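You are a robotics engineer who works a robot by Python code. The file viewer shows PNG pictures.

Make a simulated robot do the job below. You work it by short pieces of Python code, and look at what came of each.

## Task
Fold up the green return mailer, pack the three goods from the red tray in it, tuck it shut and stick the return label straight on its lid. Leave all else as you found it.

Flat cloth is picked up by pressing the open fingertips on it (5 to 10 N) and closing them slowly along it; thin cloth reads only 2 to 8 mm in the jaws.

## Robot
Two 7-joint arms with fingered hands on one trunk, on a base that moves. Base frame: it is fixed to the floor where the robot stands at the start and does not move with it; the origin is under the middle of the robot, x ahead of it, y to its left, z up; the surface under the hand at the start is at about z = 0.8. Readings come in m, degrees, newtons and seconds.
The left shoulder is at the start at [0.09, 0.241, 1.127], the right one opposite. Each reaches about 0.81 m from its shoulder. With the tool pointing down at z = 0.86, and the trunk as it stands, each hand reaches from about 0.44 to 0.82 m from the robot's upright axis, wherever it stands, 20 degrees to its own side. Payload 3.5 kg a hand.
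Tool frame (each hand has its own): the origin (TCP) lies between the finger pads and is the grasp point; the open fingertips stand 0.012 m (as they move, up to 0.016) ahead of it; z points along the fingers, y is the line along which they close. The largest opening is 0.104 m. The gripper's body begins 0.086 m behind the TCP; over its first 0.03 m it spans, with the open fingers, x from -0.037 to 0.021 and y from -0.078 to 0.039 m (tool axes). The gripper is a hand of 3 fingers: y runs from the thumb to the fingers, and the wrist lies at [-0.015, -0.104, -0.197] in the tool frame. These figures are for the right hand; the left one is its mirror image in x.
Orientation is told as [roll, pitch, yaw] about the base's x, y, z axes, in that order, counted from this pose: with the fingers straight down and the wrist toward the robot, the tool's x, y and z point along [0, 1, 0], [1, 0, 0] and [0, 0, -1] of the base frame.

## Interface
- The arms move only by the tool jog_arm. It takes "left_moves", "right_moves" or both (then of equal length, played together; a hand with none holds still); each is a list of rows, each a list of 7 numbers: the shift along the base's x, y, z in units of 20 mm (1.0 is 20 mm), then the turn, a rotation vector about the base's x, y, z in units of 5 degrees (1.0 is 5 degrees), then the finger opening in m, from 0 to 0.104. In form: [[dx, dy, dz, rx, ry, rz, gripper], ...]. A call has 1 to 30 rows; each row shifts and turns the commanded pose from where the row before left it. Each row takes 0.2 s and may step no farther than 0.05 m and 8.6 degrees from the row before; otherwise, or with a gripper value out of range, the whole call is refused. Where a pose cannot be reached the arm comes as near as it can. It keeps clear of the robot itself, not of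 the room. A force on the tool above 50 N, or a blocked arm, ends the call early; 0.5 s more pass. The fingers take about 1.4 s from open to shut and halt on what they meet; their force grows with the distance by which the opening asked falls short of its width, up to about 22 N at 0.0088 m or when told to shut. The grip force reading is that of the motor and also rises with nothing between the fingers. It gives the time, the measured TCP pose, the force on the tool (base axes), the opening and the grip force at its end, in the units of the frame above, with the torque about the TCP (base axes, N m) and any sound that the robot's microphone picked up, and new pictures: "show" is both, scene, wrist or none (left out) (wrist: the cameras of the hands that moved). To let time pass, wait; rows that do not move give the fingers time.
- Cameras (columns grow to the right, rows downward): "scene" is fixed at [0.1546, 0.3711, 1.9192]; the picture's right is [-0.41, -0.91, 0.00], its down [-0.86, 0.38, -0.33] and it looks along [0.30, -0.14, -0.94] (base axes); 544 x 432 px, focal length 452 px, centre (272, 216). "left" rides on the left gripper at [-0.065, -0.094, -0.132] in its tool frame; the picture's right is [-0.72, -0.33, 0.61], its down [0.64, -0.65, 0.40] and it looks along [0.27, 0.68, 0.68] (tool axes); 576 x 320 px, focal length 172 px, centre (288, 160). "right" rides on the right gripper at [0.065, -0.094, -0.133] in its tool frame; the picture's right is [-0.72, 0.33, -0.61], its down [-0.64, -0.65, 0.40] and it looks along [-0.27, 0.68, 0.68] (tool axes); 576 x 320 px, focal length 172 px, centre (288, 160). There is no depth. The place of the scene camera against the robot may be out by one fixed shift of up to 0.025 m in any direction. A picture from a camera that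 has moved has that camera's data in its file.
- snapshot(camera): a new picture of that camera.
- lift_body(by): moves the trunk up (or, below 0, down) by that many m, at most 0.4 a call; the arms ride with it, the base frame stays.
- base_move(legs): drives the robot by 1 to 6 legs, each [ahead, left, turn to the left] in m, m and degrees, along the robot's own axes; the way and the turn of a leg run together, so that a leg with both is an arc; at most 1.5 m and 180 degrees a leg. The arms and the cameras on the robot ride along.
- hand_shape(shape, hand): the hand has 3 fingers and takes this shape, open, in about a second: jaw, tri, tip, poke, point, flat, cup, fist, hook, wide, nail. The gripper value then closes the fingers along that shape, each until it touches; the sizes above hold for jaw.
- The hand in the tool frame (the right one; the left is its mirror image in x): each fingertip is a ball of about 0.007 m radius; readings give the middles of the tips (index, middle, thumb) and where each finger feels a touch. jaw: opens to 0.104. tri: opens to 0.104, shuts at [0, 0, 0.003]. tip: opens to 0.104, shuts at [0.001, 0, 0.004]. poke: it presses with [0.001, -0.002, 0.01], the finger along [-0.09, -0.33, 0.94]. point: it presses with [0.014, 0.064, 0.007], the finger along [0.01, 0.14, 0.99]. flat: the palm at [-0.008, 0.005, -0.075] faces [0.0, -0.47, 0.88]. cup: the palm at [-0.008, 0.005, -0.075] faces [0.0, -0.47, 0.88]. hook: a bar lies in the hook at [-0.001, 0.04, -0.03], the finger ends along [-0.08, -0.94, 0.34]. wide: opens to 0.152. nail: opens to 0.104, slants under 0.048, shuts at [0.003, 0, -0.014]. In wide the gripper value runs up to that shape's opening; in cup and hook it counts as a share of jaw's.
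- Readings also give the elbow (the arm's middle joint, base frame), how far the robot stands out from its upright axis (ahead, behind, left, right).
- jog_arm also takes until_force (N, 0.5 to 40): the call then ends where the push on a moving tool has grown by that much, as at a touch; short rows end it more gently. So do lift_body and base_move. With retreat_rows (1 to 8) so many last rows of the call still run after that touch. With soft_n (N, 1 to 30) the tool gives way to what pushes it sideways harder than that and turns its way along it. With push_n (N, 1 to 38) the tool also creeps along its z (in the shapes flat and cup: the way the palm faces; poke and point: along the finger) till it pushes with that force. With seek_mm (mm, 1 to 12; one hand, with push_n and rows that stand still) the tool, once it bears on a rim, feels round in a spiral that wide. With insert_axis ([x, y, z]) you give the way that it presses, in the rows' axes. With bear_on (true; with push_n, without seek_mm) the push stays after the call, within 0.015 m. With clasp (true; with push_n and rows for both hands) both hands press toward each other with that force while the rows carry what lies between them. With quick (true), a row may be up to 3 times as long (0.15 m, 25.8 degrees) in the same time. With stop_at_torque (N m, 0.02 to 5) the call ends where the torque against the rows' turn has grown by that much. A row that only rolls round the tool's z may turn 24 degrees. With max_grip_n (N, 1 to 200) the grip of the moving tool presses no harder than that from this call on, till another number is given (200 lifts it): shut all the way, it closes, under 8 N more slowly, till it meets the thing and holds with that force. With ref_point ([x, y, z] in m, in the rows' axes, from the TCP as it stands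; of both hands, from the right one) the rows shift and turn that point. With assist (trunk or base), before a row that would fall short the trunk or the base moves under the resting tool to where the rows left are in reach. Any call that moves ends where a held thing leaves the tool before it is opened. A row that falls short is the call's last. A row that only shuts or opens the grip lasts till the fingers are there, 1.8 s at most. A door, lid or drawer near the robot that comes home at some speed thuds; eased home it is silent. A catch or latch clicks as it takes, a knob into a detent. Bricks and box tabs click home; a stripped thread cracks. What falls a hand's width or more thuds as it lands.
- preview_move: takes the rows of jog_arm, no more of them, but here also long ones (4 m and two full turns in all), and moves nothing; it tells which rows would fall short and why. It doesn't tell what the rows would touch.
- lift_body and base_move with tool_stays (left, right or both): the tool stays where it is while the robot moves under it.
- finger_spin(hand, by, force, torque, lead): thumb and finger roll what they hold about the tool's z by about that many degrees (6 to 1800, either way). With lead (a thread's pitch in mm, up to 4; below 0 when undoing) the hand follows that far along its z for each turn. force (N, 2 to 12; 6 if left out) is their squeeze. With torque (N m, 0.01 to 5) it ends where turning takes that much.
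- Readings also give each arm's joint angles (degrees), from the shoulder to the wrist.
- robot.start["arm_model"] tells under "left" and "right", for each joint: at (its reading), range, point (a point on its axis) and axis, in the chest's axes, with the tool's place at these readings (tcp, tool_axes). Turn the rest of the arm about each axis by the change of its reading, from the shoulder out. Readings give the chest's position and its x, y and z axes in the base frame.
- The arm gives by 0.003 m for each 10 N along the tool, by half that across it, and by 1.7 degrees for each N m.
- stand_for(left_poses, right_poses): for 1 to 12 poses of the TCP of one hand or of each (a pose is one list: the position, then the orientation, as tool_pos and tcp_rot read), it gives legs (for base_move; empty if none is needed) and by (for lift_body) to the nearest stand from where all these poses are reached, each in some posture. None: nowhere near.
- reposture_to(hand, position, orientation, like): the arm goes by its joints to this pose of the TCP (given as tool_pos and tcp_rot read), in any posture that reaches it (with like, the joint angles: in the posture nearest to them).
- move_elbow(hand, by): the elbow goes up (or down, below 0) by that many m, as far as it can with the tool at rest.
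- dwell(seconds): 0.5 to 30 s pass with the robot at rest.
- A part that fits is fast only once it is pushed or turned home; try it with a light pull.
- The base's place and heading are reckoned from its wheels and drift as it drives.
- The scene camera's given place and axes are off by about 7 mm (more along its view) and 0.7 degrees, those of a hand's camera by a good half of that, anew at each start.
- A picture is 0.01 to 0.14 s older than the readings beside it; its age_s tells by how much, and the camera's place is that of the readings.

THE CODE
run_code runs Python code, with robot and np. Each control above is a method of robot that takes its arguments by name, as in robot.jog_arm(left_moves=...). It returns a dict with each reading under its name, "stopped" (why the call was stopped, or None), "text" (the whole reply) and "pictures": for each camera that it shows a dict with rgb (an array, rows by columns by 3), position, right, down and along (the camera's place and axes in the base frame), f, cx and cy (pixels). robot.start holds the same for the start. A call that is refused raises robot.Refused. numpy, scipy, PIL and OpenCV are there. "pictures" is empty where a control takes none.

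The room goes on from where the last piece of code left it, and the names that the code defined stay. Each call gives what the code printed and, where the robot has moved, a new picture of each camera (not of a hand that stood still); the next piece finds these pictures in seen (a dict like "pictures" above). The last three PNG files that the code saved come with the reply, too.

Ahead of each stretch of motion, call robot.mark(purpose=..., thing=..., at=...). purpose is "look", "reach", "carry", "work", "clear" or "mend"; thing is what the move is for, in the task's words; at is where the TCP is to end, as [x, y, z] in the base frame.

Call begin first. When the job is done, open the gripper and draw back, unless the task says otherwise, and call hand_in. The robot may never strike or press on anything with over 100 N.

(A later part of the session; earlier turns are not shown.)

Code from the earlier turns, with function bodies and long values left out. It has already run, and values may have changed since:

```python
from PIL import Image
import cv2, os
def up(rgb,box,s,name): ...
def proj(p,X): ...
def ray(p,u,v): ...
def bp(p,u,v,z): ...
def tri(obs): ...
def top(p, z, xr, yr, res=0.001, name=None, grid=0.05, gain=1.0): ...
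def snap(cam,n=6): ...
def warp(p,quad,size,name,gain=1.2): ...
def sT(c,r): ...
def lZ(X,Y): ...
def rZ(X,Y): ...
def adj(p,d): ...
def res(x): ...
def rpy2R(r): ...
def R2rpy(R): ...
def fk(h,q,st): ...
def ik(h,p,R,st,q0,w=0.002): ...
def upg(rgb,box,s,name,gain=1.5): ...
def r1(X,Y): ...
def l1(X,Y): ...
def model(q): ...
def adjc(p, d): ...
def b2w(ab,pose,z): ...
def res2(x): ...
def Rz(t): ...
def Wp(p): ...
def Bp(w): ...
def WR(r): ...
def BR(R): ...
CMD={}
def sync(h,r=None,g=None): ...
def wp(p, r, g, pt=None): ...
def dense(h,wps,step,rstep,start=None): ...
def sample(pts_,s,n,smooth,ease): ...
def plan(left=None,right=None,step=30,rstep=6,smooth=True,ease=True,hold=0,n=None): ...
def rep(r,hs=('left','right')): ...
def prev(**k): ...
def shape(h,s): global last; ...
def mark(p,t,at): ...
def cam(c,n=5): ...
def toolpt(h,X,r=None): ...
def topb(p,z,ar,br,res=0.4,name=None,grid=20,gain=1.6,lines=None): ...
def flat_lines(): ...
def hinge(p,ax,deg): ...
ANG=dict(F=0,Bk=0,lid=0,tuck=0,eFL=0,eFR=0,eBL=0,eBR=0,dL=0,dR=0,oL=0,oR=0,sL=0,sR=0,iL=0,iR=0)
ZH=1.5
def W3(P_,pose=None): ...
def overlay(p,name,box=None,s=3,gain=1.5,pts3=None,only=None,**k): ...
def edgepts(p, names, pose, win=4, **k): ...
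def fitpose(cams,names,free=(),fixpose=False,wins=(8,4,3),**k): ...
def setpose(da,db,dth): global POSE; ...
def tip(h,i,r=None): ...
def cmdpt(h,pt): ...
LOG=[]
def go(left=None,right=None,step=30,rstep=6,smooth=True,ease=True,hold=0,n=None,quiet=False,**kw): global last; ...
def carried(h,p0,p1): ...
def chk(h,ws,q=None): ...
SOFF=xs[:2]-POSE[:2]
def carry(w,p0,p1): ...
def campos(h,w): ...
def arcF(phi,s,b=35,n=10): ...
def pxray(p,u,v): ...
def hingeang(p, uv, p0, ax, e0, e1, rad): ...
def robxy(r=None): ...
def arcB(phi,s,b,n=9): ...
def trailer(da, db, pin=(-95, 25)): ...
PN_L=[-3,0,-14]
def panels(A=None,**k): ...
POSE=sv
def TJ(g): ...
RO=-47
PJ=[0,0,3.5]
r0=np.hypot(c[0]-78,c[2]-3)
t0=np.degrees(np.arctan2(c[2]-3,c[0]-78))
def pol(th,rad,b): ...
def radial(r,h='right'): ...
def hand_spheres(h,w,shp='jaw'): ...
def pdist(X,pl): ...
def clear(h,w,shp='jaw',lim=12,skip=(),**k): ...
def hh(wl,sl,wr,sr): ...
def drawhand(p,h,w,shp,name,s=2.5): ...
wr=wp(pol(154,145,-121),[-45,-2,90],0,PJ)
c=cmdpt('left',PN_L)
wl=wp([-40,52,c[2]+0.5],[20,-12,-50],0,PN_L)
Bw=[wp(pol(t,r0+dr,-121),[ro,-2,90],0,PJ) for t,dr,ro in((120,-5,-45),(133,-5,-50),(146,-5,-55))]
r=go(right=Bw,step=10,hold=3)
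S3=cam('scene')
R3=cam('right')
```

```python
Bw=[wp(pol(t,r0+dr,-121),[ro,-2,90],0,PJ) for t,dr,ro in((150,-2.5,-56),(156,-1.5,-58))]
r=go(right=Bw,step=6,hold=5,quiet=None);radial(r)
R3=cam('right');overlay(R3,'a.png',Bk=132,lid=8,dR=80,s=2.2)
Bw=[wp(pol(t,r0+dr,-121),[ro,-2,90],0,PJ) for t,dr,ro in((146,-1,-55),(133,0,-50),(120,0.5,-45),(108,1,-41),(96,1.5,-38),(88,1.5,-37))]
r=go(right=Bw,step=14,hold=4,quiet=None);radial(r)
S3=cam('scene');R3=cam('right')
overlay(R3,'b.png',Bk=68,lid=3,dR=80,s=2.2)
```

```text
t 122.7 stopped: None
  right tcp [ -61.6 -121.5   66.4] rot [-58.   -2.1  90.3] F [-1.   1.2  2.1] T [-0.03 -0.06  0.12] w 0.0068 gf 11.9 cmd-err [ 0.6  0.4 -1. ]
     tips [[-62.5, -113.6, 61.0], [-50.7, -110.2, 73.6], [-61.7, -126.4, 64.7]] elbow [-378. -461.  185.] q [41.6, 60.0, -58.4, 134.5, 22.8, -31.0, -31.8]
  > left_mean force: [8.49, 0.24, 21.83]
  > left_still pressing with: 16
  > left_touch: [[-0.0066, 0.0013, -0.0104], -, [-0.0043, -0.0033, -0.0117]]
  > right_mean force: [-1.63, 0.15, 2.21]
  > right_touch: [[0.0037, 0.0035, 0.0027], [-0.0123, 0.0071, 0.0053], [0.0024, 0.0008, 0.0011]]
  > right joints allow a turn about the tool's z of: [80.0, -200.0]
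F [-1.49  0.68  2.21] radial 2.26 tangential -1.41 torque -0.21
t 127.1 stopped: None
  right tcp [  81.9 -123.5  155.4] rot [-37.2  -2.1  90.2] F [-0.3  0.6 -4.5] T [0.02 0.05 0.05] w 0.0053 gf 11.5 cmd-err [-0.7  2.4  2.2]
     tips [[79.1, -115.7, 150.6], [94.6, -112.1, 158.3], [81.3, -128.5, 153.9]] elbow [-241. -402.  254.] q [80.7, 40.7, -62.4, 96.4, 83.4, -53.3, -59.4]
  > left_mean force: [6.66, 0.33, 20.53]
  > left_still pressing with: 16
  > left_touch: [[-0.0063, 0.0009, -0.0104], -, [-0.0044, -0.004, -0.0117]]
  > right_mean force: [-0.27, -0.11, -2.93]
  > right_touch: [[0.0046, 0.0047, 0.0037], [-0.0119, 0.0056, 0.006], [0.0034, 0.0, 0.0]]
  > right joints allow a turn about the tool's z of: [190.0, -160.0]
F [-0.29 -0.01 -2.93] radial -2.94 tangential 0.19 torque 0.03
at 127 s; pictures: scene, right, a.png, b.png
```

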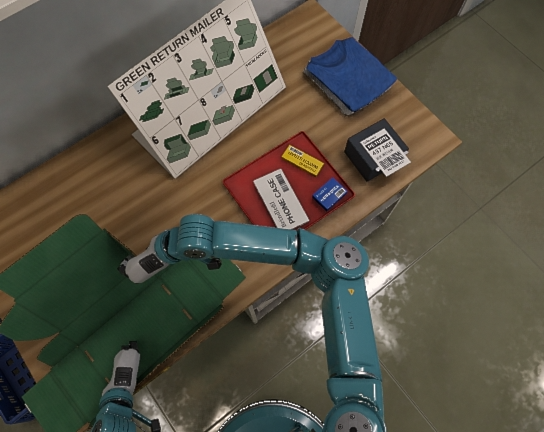

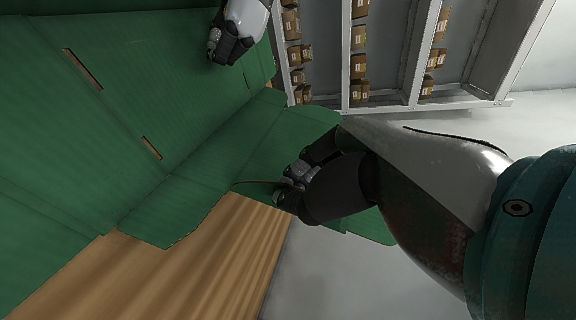

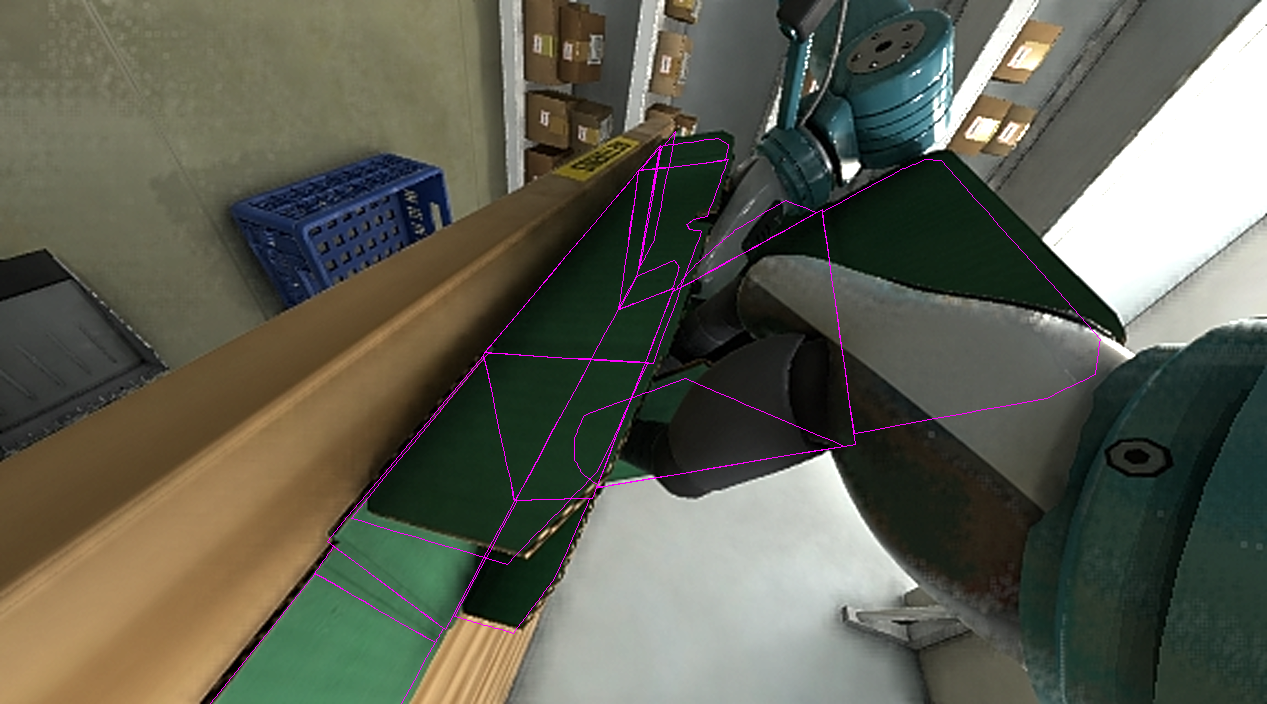

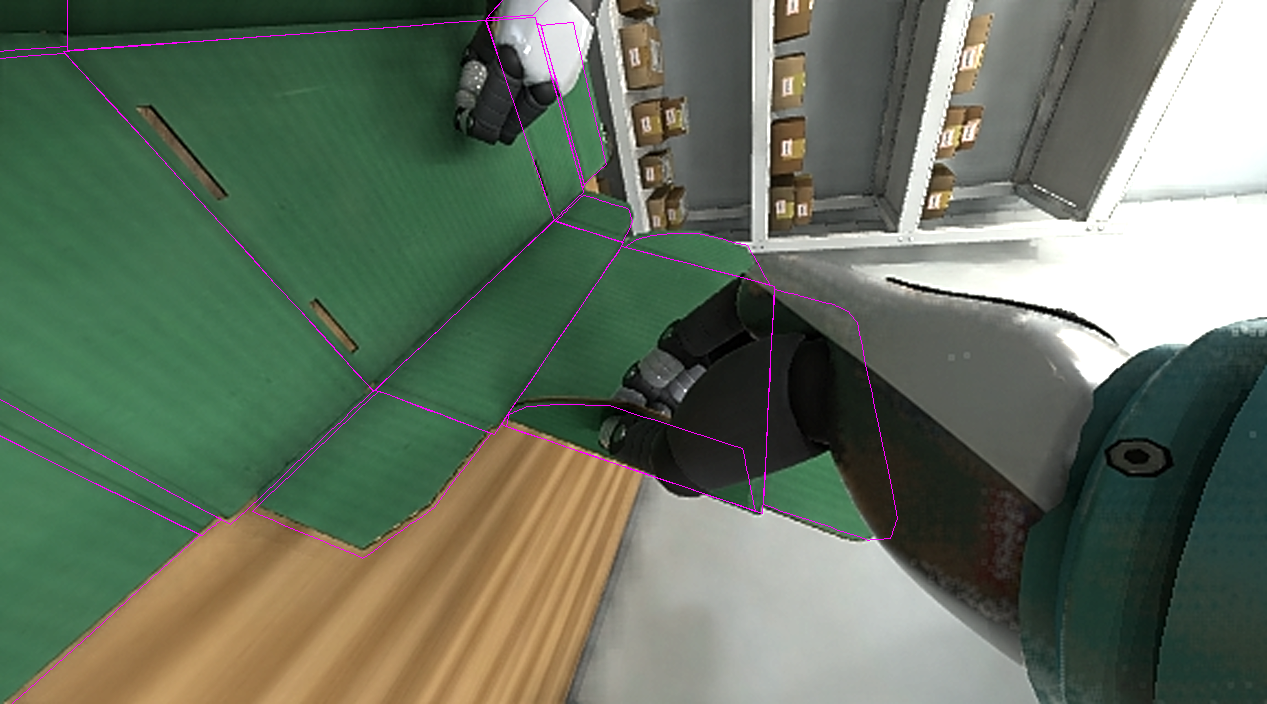

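```python
xs=fitpose([S3],['iL','iR'],wins=(6,4,3));xr=fitpose([R3],['iR','eBR','tuck'],free=('Bk',),Bk=70,lid=2,wins=(6,4,3))
POSE=np.r_[(xs[:2]-SOFF+xr[:2])/2,(xs[2]+xr[2])/2]
ANG.update(Bk=69,lid=3,dR=45)
def IJ(g): return [6,g/2+7.5,3.5]
def earpt(eps,ah,side,fb,rho=51,z=42,n=9.5):
    t=np.radians(eps);return [fb*(ah-rho*np.sin(t)+n*np.cos(t)),side*(118+rho*np.cos(t)+n*np.sin(t)),z]
c=cmdpt('right',PJ);print(c)
E0=[wp(c+[-4,-8,2],[-35,-2,88],40,PJ),wp([35,-160,165],[-20,-4,65],44,PJ),wp([78,-205,120],[15,-6,25],44,IJ(44)),wp([112,-180,78],[24,-4,12],40,IJ(40)),wp([110,-171,43],[24,-4,12],38,IJ(38))]
E1=[wp(earpt(e,ah,-1,1),[26,pt,yw],38,IJ(38)) for e,ah,pt,yw in((0,90,-5,12),(25,86,-9,12),(50,83,-14,14),(75,81,-18,16),(100,80,-21,18),(128,80,-23,20))]
for w in E0: print(clear('right',w))
for w,e,bk in zip(E1,(0,25,50,75,100,128),(70,80,88,88,85,80)): print(e,clear('right',w,Bk=bk,eBR=e))
E2=[wp([22,-118,50],[26,-23,20],40,IJ(40)),wp([5,-175,75],[22,-20,22],44,IJ(44)),wp([-80,-195,92],[16,-16,25],46,TJ(46)),wp([-118,-176,80],[12,-14,25],46,TJ(46)),wp([-112,-171,43],[12,-14,25],46,TJ(46))]
E3=[wp(earpt(e,ah,-1,-1,n=10.5),[ro,pt,yw],46,TJ(46)) for e,ah,ro,pt,yw in((0,91,12,-14,25),(25,89,10,-13,35),(50,87,8,-12,45),(75,86,5,-12,55),(100,86,2,-12,62),(128,86,0,-12,68))]
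for w in E2: print(clear('right',w,eBR=70))
for w,e in zip(E3,(0,25,50,75,100,128)): print(e,clear('right',w,F=76,eBR=70,eFR=e),hh(CMD['left'],'nail',w,'jaw'))
chk('right',E0+E1+E2+E3)
```

```text
n [21] rms 0.53 shift [-2.2 -3.3] turn -0.59 {}
n [18] rms 0.07 shift [4.7 4.5] turn -1.47 {'Bk': np.float64(73.3)}
[  83.80980766 -120.68948416  154.81458105]
{'dR': (-5, 43)}
{}
{}
{'eBR': (10, 23)}
{'eBR': (6, 23)}
0 {'eBR': (-3, 23)}
25 {'eBR': (1, 23)}
50 {'eBR': (3, 23)}
75 {'eBR': (1, 23)}
100 {'eBR': (1, 23), 'oR': (9, 43)}
128 {'base': (8, 43), 'eBR': (3, 23), 'oR': (8, 43), 'table': (11, 43)}
{'eBR': (-9, 29)}
{}
{}
{}
{'eFR': (6, 40)}
0 {'eFR': (2, 40)} 140
25 {'eFR': (2, 43)} 130
50 {'eFR': (0, 43)} 112
75 {'eFR': (0, 43)} 90
100 {'eFR': (1, 43)} 65
128 {'eFR': (1, 43)} 38
right [  78. -129.  160.] [-35.  -2.  88.] q [ 82.  41. -63.  97.  82. -55. -54.] err 0.0 elbow [-233. -412.  258.] wrist [ -27. -235.  326.]
right [  34. -160.  168.] [-20.  -4.  65.] q [ 83.  47. -61. 107.  75. -63. -19.] err 0.0 elbow [-252. -434.  270.] wrist [ -64. -244.  351.]
right [  54. -224.  119.] [15. -6. 25.] q [ 74.  52. -57.  93.  84. -57.   8.] err 0.0 elbow [-281. -450.  247.] wrist [ -30. -335.  293.]
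right [  87. -192.   77.] [24. -4. 12.] q [ 70.  45. -59.  86.  76. -51.  23.] err 0.0 elbow [-262. -424.  221.] wrist [  -8. -309.  243.]
right [  86. -183.   42.] [24. -4. 12.] q [ 67.  43. -60.  85.  74. -47.  22.] err 0.0 elbow [-263. -417.  207.] wrist [  -9. -299.  208.]
right [  75. -181.   40.] [26. -5. 12.] q [ 65.  45. -59.  87.  75. -44.  23.] err 0.0 elbow [-273. -424.  203.] wrist [ -20. -304.  201.]
right [  49. -180.   38.] [26. -9. 12.] q [ 60.  50. -58.  97.  69. -39.  28.] err 0.0 elbow [-301. -443.  199.] wrist [ -57. -305.  191.]
right [  27. -171.   36.] [ 26. -14.  14.] q [ 55.  54. -57. 103.  65. -33.  29.] err 0.0 elbow [-323. -453.  194.] wrist [ -88. -303.  176.]
right [  12. -154.   34.] [ 26. -18.  16.] q [ 50.  54. -56. 107.  59. -28.  30.] err 0.0 elbow [-334. -454.  185.] wrist [-107. -292.  164.]
right [   7. -133.   33.] [ 26. -21.  18.] q [ 48.  52. -56. 109.  55. -26.  31.] err 0.0 elbow [-334. -447.  175.] wrist [-113. -277.  155.]
right [  13. -109.   32.] [ 26. -23.  20.] q [ 49.  48. -57. 107.  54. -25.  29.] err 0.0 elbow [-323. -434.  165.] wrist [-106. -259.  148.]
right [   0. -133.   40.] [ 26. -23.  20.] q [ 49.  54. -57. 110.  59. -23.  27.] err 0.0 elbow [-339. -453.  181.] wrist [-118. -283.  156.]
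right [ -18. -192.   66.] [ 22. -20.  22.] q [ 51.  65. -56. 114.  74. -26.  16.] err 0.0 elbow [-366. -486.  225.] wrist [-133. -333.  197.]
right [ -54. -184.  103.] [ 16. -16.  25.] q [ 55.  69. -53. 126.  65. -38.  29.] err 0.0 elbow [-372. -495.  246.] wrist [-162. -310.  253.]
right [ -92. -164.   90.] [ 12. -14.  25.] q [ 50.  69. -52. 136.  49. -46.  42.] err 0.0 elbow [-378. -494.  237.] wrist [-201. -277.  249.]
right [ -86. -159.   53.] [ 12. -14.  25.] q [ 46.  66. -54. 132.  43. -43.  42.] err 0.0 elbow [-376. -486.  217.] wrist [-195. -272.  212.]
right [ -75. -157.   52.] [ 12. -14.  25.] q [ 47.  64. -55. 130.  44. -43.  40.] err 0.0 elbow [-368. -481.  212.] wrist [-185. -270.  211.]
right [ -53. -152.   52.] [ 10. -13.  35.] q [ 54.  60. -58. 121.  61. -42.  20.] err 0.0 elbow [-343. -472.  212.] wrist [-143. -276.  215.]
right [ -34. -138.   51.] [  8. -12.  45.] q [ 59.  54. -59. 113.  74. -46.   1.] err 0.0 elbow [-313. -455.  207.] wrist [-104. -269.  219.]
right [ -22. -118.   51.] [  5. -12.  55.] q [ 63.  48. -60. 107.  80. -49. -12.] err 0.0 elbow [-289. -436.  202.] wrist [ -78. -253.  220.]
right [-20. -94.  51.] [  2. -12.  62.] q [ 64.  44. -61. 105.  81. -50. -18.] err 0.0 elbow [-272. -420.  198.] wrist [ -68. -230.  222.]
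right [-28. -68.  51.] [  0. -12.  68.] q [ 65.  41. -63. 105.  81. -52. -21.] err 0.0 elbow [-261. -407.  195.] wrist [ -68. -206.  222.]
at 127 s; pictures: none, as the robot has not moved
```

```python
ps=cam('scene')
overlay(ps,'ov.png',box=(0,130,300,432),s=3)
pl=cam('left'); overlay(pl,'ovl.png',s=2)
pr=cam('right'); overlay(pr,'ovr.png',s=2)
```

```text
at 127 s; pictures: ov.png, ovl.png, ovr.png
```

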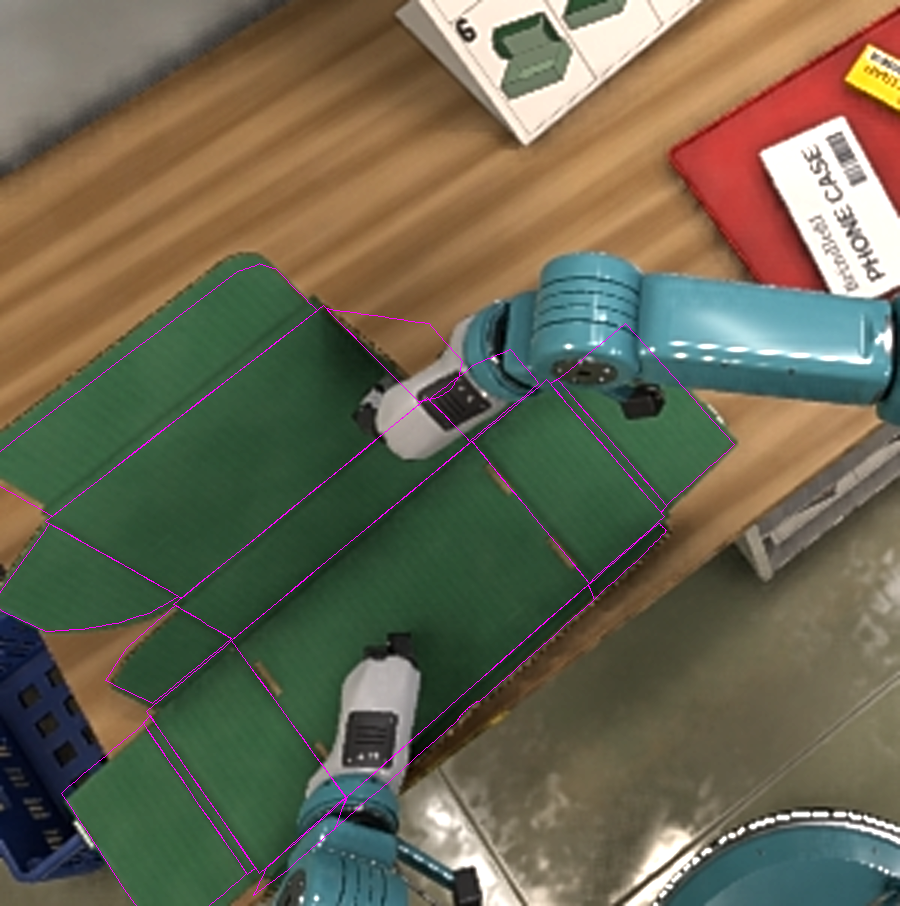

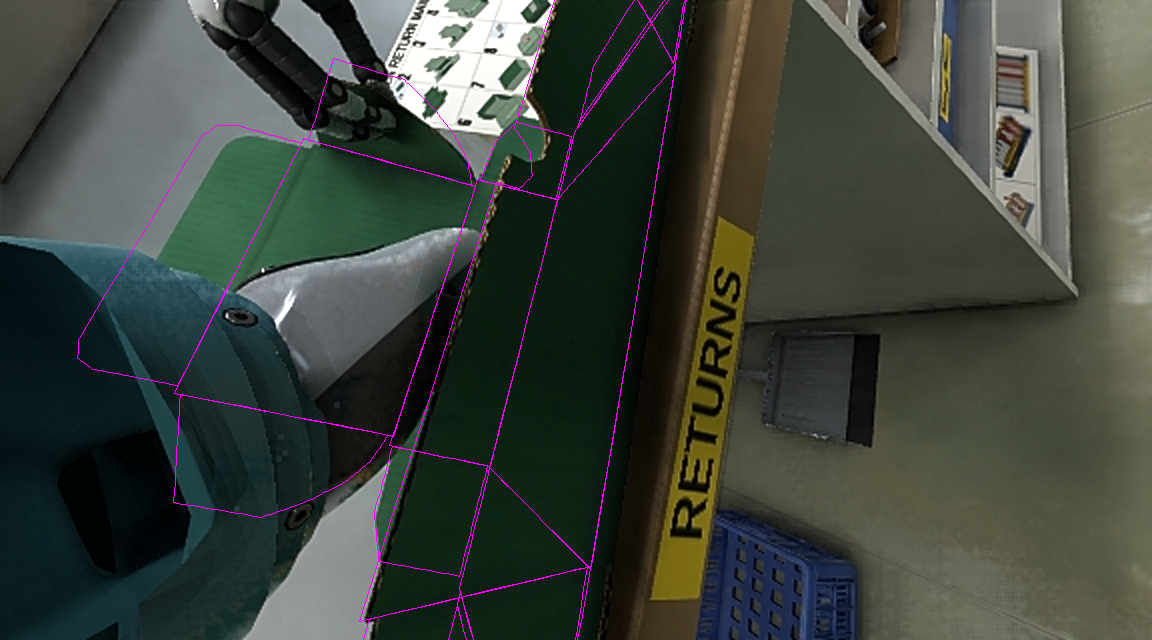

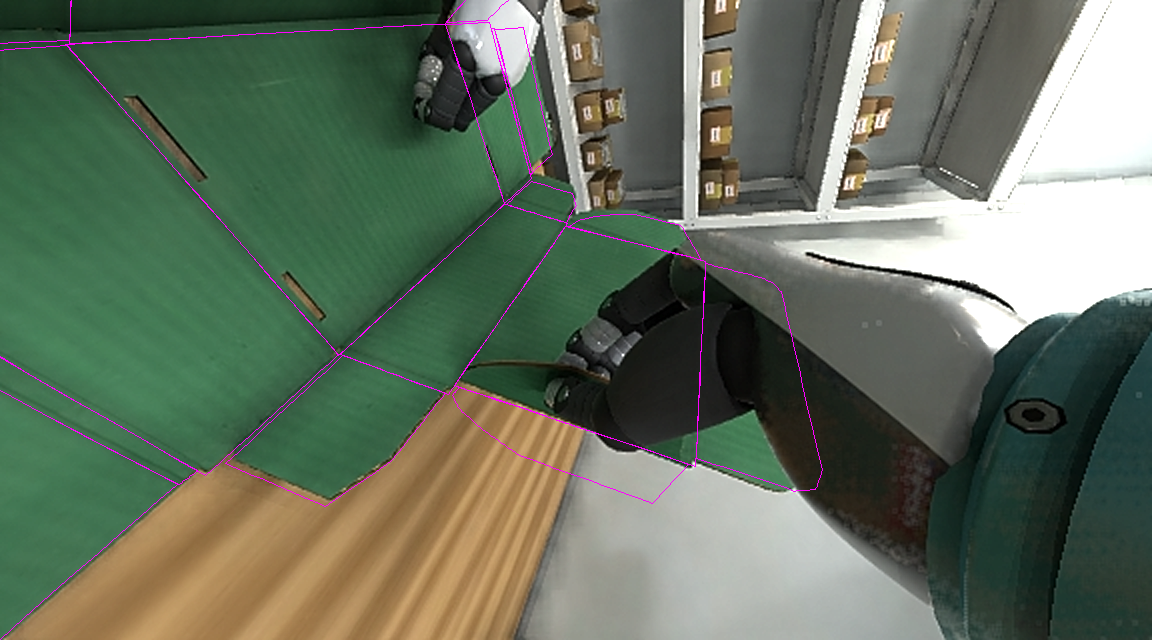

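```python
mark('reach','back right ear of the mailer',E0[-1])
r=go(right=E0,step=25,rstep=7,max_grip_n=200) if False else go(right=E0,step=25,rstep=7)
ps=cam('scene');overlay(ps,'ov.png',box=(0,130,300,432),s=3)
pr=cam('right'); overlay(pr,'ovr.png',s=2)
```

```text
t 131.1 stopped: None
  left tcp [-37.   51.9  -3.3] rot [ 19.9 -12.1 -48.4] F [ 0.8  3.2 20.9] T [-0.04  0.25  0.  ] w 0.0008 gf 4.1 cmd-err [ 3.1 -1.  -0.3]
     tips [[-43.4, 44.2, 9.3], [-54.1, 55.7, 49.9], [-48.1, 54.3, 11.7]] elbow [-253.  383.   97.] q [41.8, 29.9, -60.9, 123.0, 4.8, -71.0, 23.7]
  right tcp [  90.1 -187.7   48.2] rot [23.9 -5.  11.2] F [ 7.6 -6.5  7. ] T [ 0.1  -0.21 -0.34] w 0.041 gf 0.0 cmd-err [-4.6  4.4 -6.3]
     tips [[121.0, -175.0, 48.3], [119.0, -190.0, 42.8], [63.3, -191.1, 43.4]] elbow [-262. -420.  214.] q [68.7, 44.0, -61.6, 85.0, 74.3, -45.0, 23.3]
  > left_still pressing with: 16
  > left_touch: [[-0.0057, -0.0019, -0.011], -, [-0.0039, -0.0051, -0.0119]]
  > right_touch: [[0.0062, 0.0303, 0.007], [-0.0095, 0.0233, 0.0082], -]
  > right joints allow a turn about the tool's z of: [130.0, -70.0]
at 131 s; pictures: scene, right, ov.png, ovr.png
```

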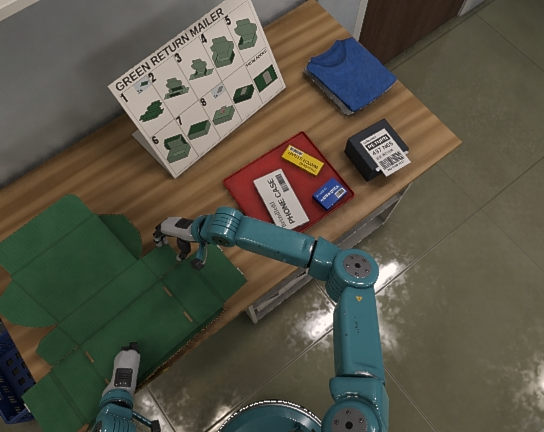

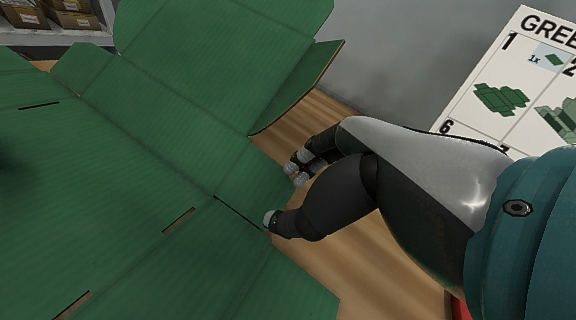

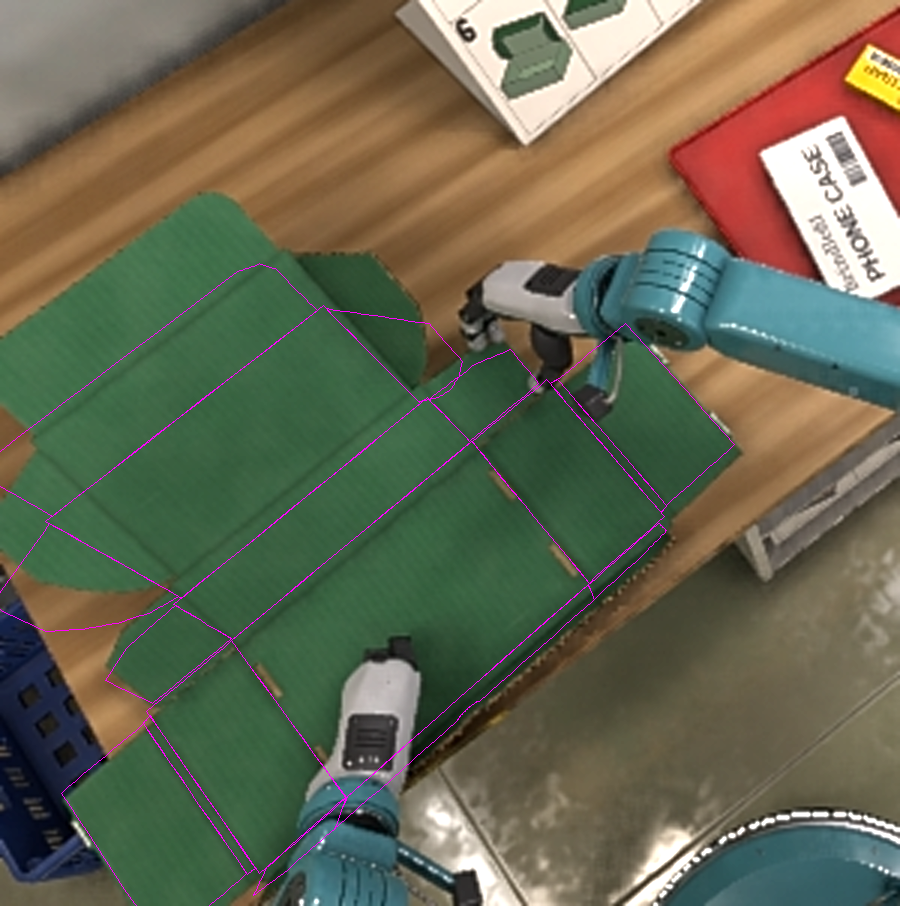

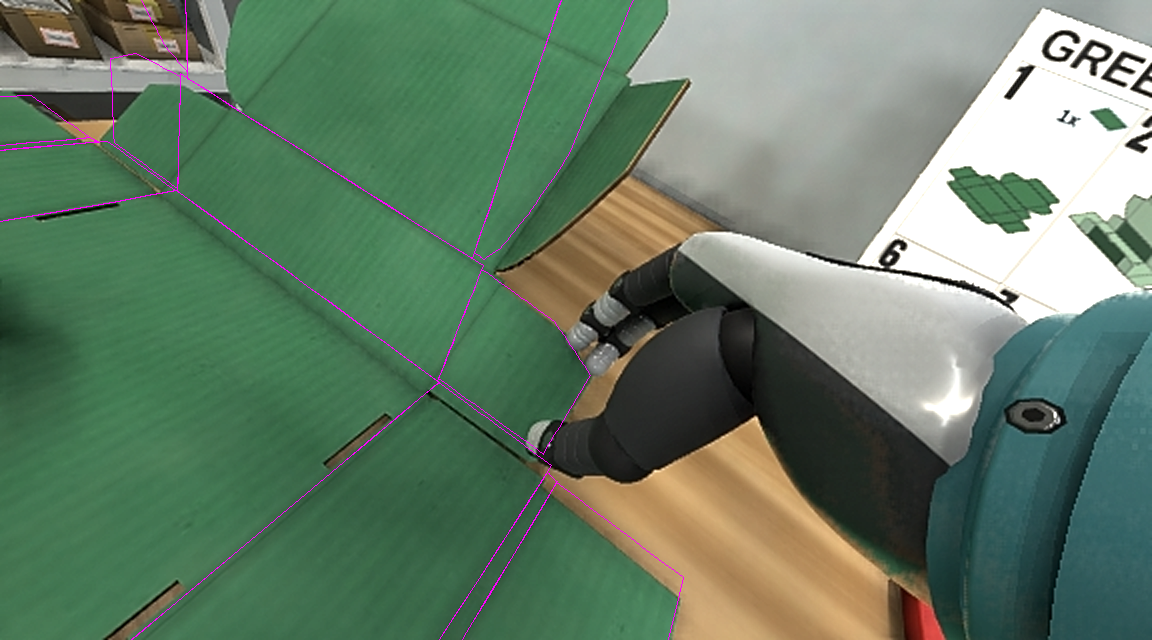

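```python
pl=cam('left')
for Bk in(45,):
    x=fitpose([ps,pr],['base','oR','iR','iL','oL','lid','tuck','dL','eBL','eBR'] if False else list(panels().keys()),free=('Bk','lid','tuck','dR'),wins=(14,8,4,3),Bk=Bk,lid=0,tuck=-5,dR=50)
```

```text
n [137, 21] rms 1.21 shift [-9.5 -1.1] turn 0.28 {'Bk': np.float64(38.5), 'lid': np.float64(3.2), 'tuck': np.float64(-16.0), 'dR': np.float64(45.1)}
at 131 s; pictures: none, as the robot has not moved
```

```python
for r in LOG[-9:]:
    p=Bp(r['right_tool_pos']);R=rpy2R(r['right_tcp_rot'])
    print(r['clock'],r['stopped'],np.round(p),np.round(BR(R)),'F',np.round(Rz(-POSE[2])@np.array(r['right_contact_force']),1),'T',np.round(Rz(-POSE[2])@np.array(r['right_torque']),2),r['right_gripper_width'],'| L',np.round(Bp(r['left_tool_pos'])),np.round(Rz(-POSE[2])@np.array(r['left_contact_force']),1))
for w in E0: print(np.round(Bp(w[0])),np.round(BR(w[1])),w[2])
xs=fitpose([ps],list(panels().keys()),free=('Bk','lid','tuck','dR','F'),wins=(8,4,3),Bk=39,lid=3,tuck=-16,dR=45)
xr=fitpose([pr],list(panels().keys()),free=('Bk',),wins=(14,8,4,3),Bk=39,lid=3,tuck=-16,dR=45)
print(SOFF)
upg(pl['rgb'],(0,0,576,320),2,'l.png',1.8)
```

```text
107.3 None [ 227. -140.   33.] [-47. -13.  89.] F [-0.2 -0.7  0.1] T [ 0.03  0.   -0.02] 0.0707 | L [-12.  40.  -5.] [-1.2  4.9 25.1]
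109.6 None [ 220. -119.   48.] [-47.  -2.  91.] F [ 0.3 -0.5 -0.4] T [ 0.03 -0.01  0.  ] 0.0153 | L [-12.  40.  -5.] [-2.3  6.1 23.7]
113.5 None [ 138. -121.  138.] [-38.  -2.  91.] F [ 2.2 -0.7 -1.5] T [ 0.01 -0.07  0.06] 0.0065 | L [-11.  38.  -6.] [-1.6  4.9 24.1]
116.3 None [  32. -121.  146.] [-41.  -2.  91.] F [ 0.8 -1.1  2. ] T [-0.01 -0.07  0.03] 0.0059 | L [-11.  38.  -6.] [ 0.6  6.5 24.3]
117.9 None [  33. -122.  146.] [-41.  -2.  91.] F [1.2 0.2 4. ] T [ 0.01 -0.06  0.1 ] 0.0054 | L [-34.  51.  -4.] [ 8.  -3.5 22.5]
120.6 None [ -45. -122.   88.] [-55.  -2.  91.] F [-3.  -0.1  4. ] T [-0.02 -0.06  0.09] 0.0068 | L [-34.  51.  -1.] [ 9.1 -3.7 21.3]
122.7 None [ -61. -124.   66.] [-58.  -2.  91.] F [-1.   1.2  2.1] T [-0.03 -0.06  0.12] 0.0068 | L [-34.  51.  -1.] [ 8.1 -1.9 20.8]
127.1 None [  82. -123.  155.] [-37.  -2.  91.] F [-0.3  0.6 -4.5] T [0.02 0.05 0.05] 0.0053 | L [-34.  51.  -2.] [ 6.3 -1.5 20.2]
131.1 None [  90. -188.   48.] [24. -5. 11.] F [ 7.6 -6.5  7. ] T [ 0.1  -0.21 -0.34] 0.041 | L [-37.  52.  -3.] [ 0.8  3.2 20.9]
[  78. -129.  160.] [-35.  -2.  88.] 0.04
[  34. -160.  168.] [-20.  -4.  65.] 0.044
[  54. -224.  119.] [15. -6. 25.] 0.044
[  87. -192.   77.] [24. -4. 12.] 0.04
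[  86. -183.   42.] [24. -4. 12.] 0.038
n [152] rms 1.02 shift [-13.7  -1.8] turn 0.51 {'Bk': np.float64(35.5), 'lid': np.float64(2.9), 'tuck': np.float64(-5.2), 'dR': np.float64(45.4), 'F': np.float64(75.9)}
n [36] rms 1.15 shift [3.5 6.5] turn -2.59 {'Bk': np.float64(20.9)}
[-0.00046614 -0.00129263]
at 131 s; pictures: l.png
```

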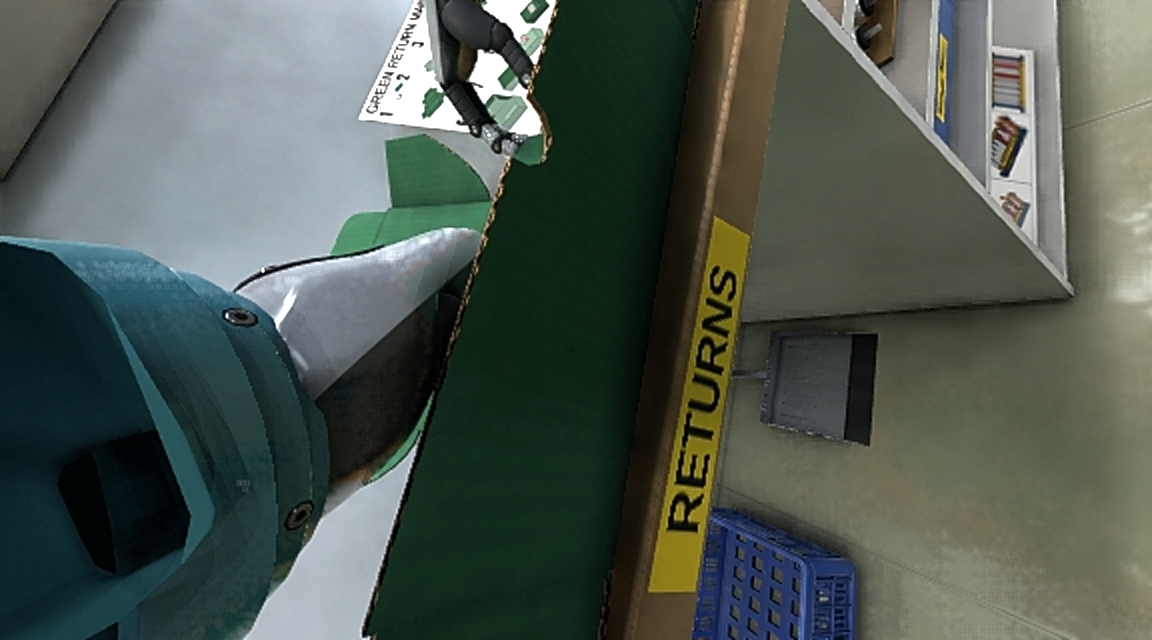

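```python
w1=wp((92,-193,54),[24,-4,12],40)
w2=wp((98,-214,56),[24,-4,12],40)
mark('mend','fingers off the back right ear',w2)
r=go(right=[w1,w2],step=10)
ps=cam('scene');pr=cam('right')
x=fitpose([ps,pr],['base','oR','iR','iL','oL','F','eFR'],free=('F',),wins=(10,6,4,3))
overlay(ps,'ov.png',box=(0,130,300,432),s=3);overlay(pr,'ovr.png',s=2)
```

```text
t 133.0 stopped: None
  left tcp [-37.   51.9  -3.2] rot [ 19.9 -12.  -48.4] F [ 1.7  1.4 17.6] T [-0.08  0.21  0.02] w 0.0005 gf 4.0 cmd-err [ 3.2 -1.1 -0.4]
     tips [[-43.5, 44.2, 9.4], [-54.2, 55.7, 50.0], [-48.1, 54.5, 10.6]] elbow [-254.  384.   99.] q [41.9, 29.8, -60.9, 123.0, 4.8, -71.2, 23.7]
  right tcp [  97.5 -211.9   56.2] rot [23.9 -4.1 12.1] F [ 0.1  0.7 -0.1] T [-0.02 -0.02 -0.01] w 0.0377 gf 0.0 cmd-err [ 0.5 -2.1 -0.2]
     tips [[121.6, -199.5, 56.6], [126.4, -213.9, 50.4], [70.5, -216.2, 52.8]] elbow [-258. -419.  216.] q [70.0, 44.1, -59.7, 79.7, 80.9, -47.8, 14.7]
  > left_still pressing with: 16
  > left_touch: [[-0.0054, -0.0009, -0.0113], -, [-0.0037, -0.0044, -0.0121]]
  > right joints allow a turn about the tool's z of: [120.0, -60.0]
n [82, 8] rms 1.18 shift [-18.3  -3.7] turn 1.99 {'F': np.float64(77.1)}
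at 133 s; pictures: scene, right, ov.png, ovr.png
```

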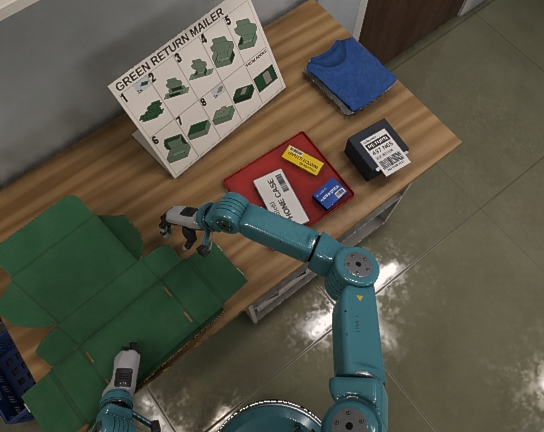

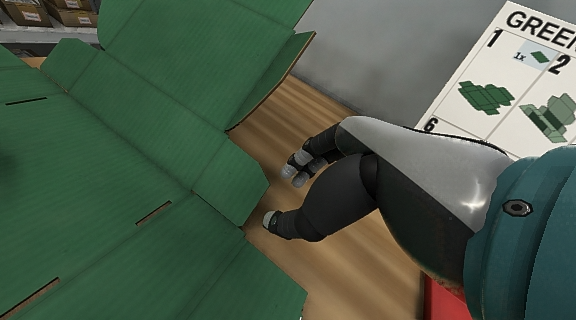

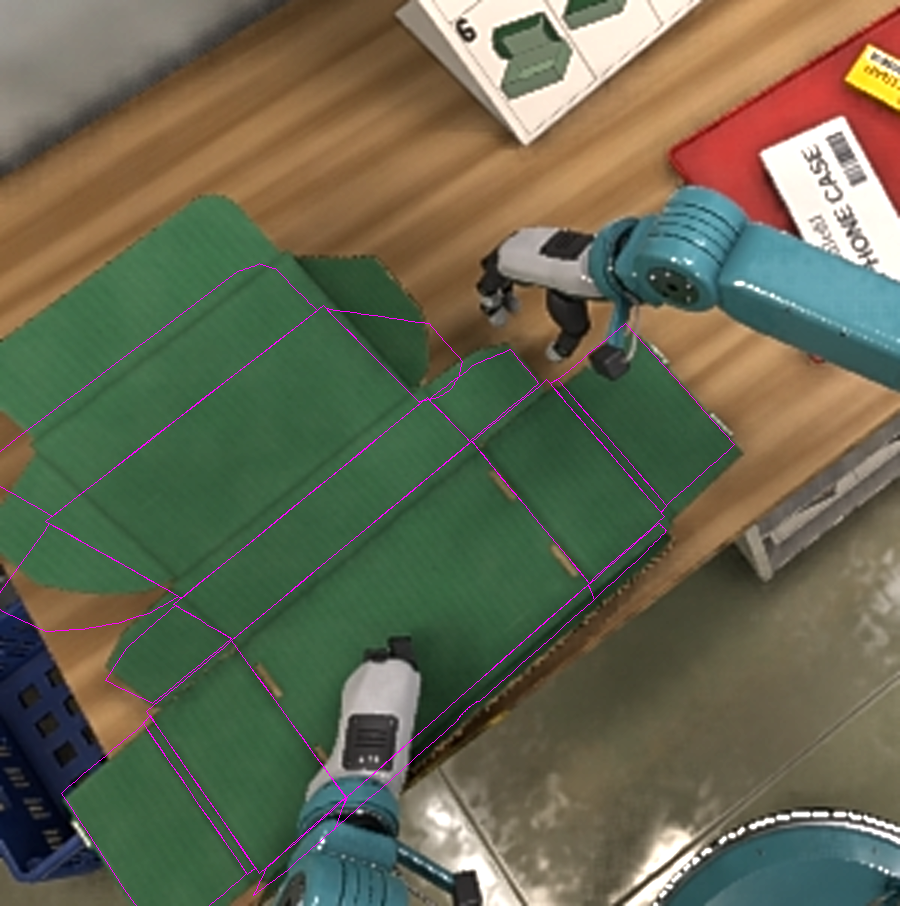

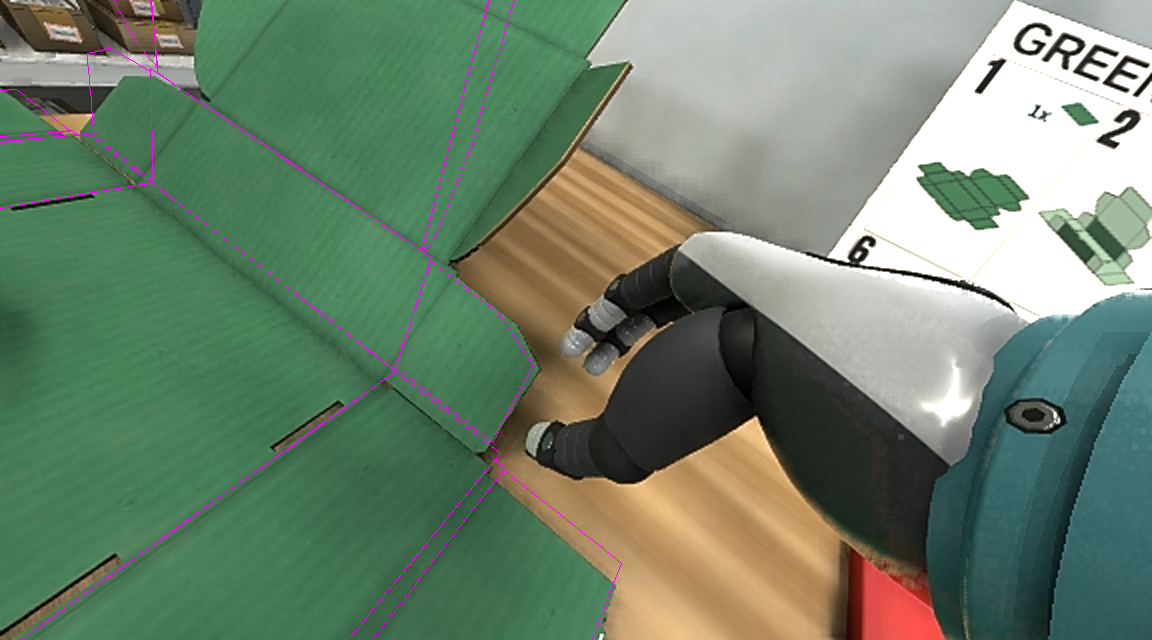

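```python
L=flat_lines()
print(len(L), ZH)
a=topb(pr,3,(-120,120),(-300,160),0.45,'tr.png',lines=L)
b=topb(ps,3,(-140,140),(-320,320),0.55,'ts.png',lines=L)
```

```text
12 1.5
at 133 s; pictures: tr.png, ts.png
```

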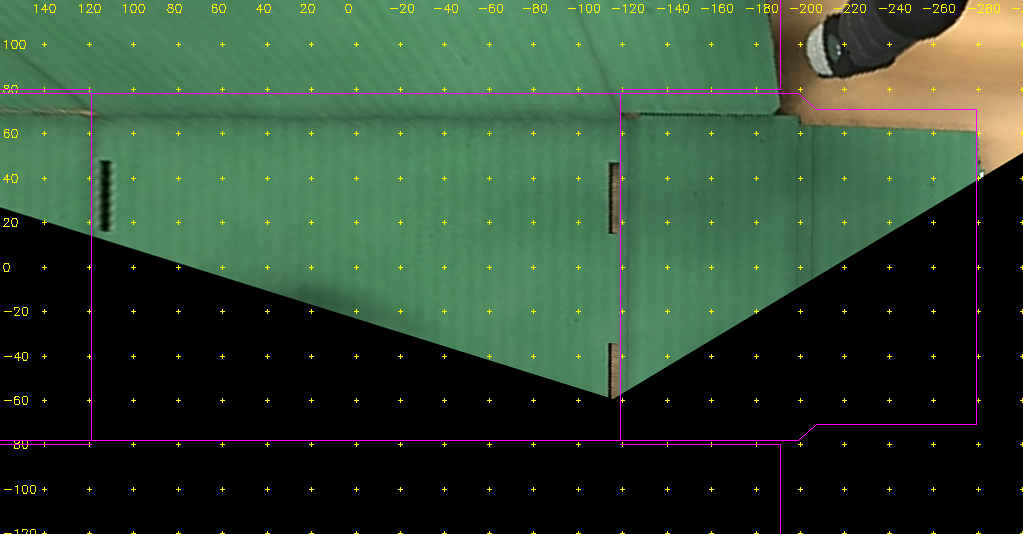

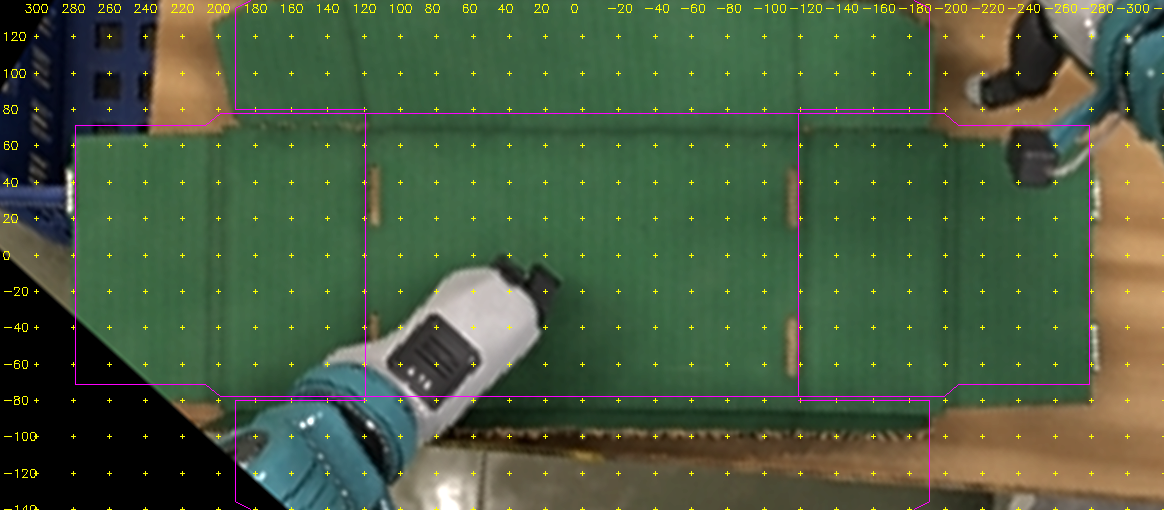

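```python
Pold=POSE.copy()
setpose(-9.0,-0.7,-0.25); print(Pold,POSE)
x=fitpose([ps],['lid','tuck','dL','dR','eBL','eBR','Bk'],free=('Bk','lid','tuck','dR'),fixpose=True,wins=(8,4,3),Bk=39,lid=3,tuck=-10,dR=45)
ANG.update(Bk=float(x[3]),lid=float(x[4]),tuck=float(x[5]),dR=float(x[6]))
overlay(ps,'ov.png',box=(0,130,300,432),s=3);overlay(pr,'ovr.png',s=2)
E1n=[carry(w,Pold,POSE) for w in E1]
for w in E1n: print(np.round(Bp(w[0]+w[1]@np.array(IJ(w[2]*1000))/1000)),np.round(BR(w[1])))
print(IJ(38),TJ(38),robxy())
```

```text
[0.39385045 0.62721062 0.32114871] [0.38553154 0.6237055  0.31678539]
n [67] rms 0.18 shift [0. 0.] turn 0.00 {'Bk': np.float64(44.1), 'lid': np.float64(-0.6), 'tuck': np.float64(-1.1), 'dR': np.float64(46.2)}
[ 100. -169.   42.] [26. -5. 12.]
[  73. -168.   42.] [26. -9. 12.]
[  50. -158.   42.] [ 26. -14.  14.]
[  34. -140.   42.] [ 26. -18.  16.]
[  28. -118.   42.] [ 26. -21.  18.]
[ 34. -94.  42.] [ 26. -23.  20.]
[6, 26.5, 3.5] [0, -26.5, 3] (array([-511.,   35.]), np.float64(-4.3))
at 133 s; pictures: ov.png, ovr.png
```

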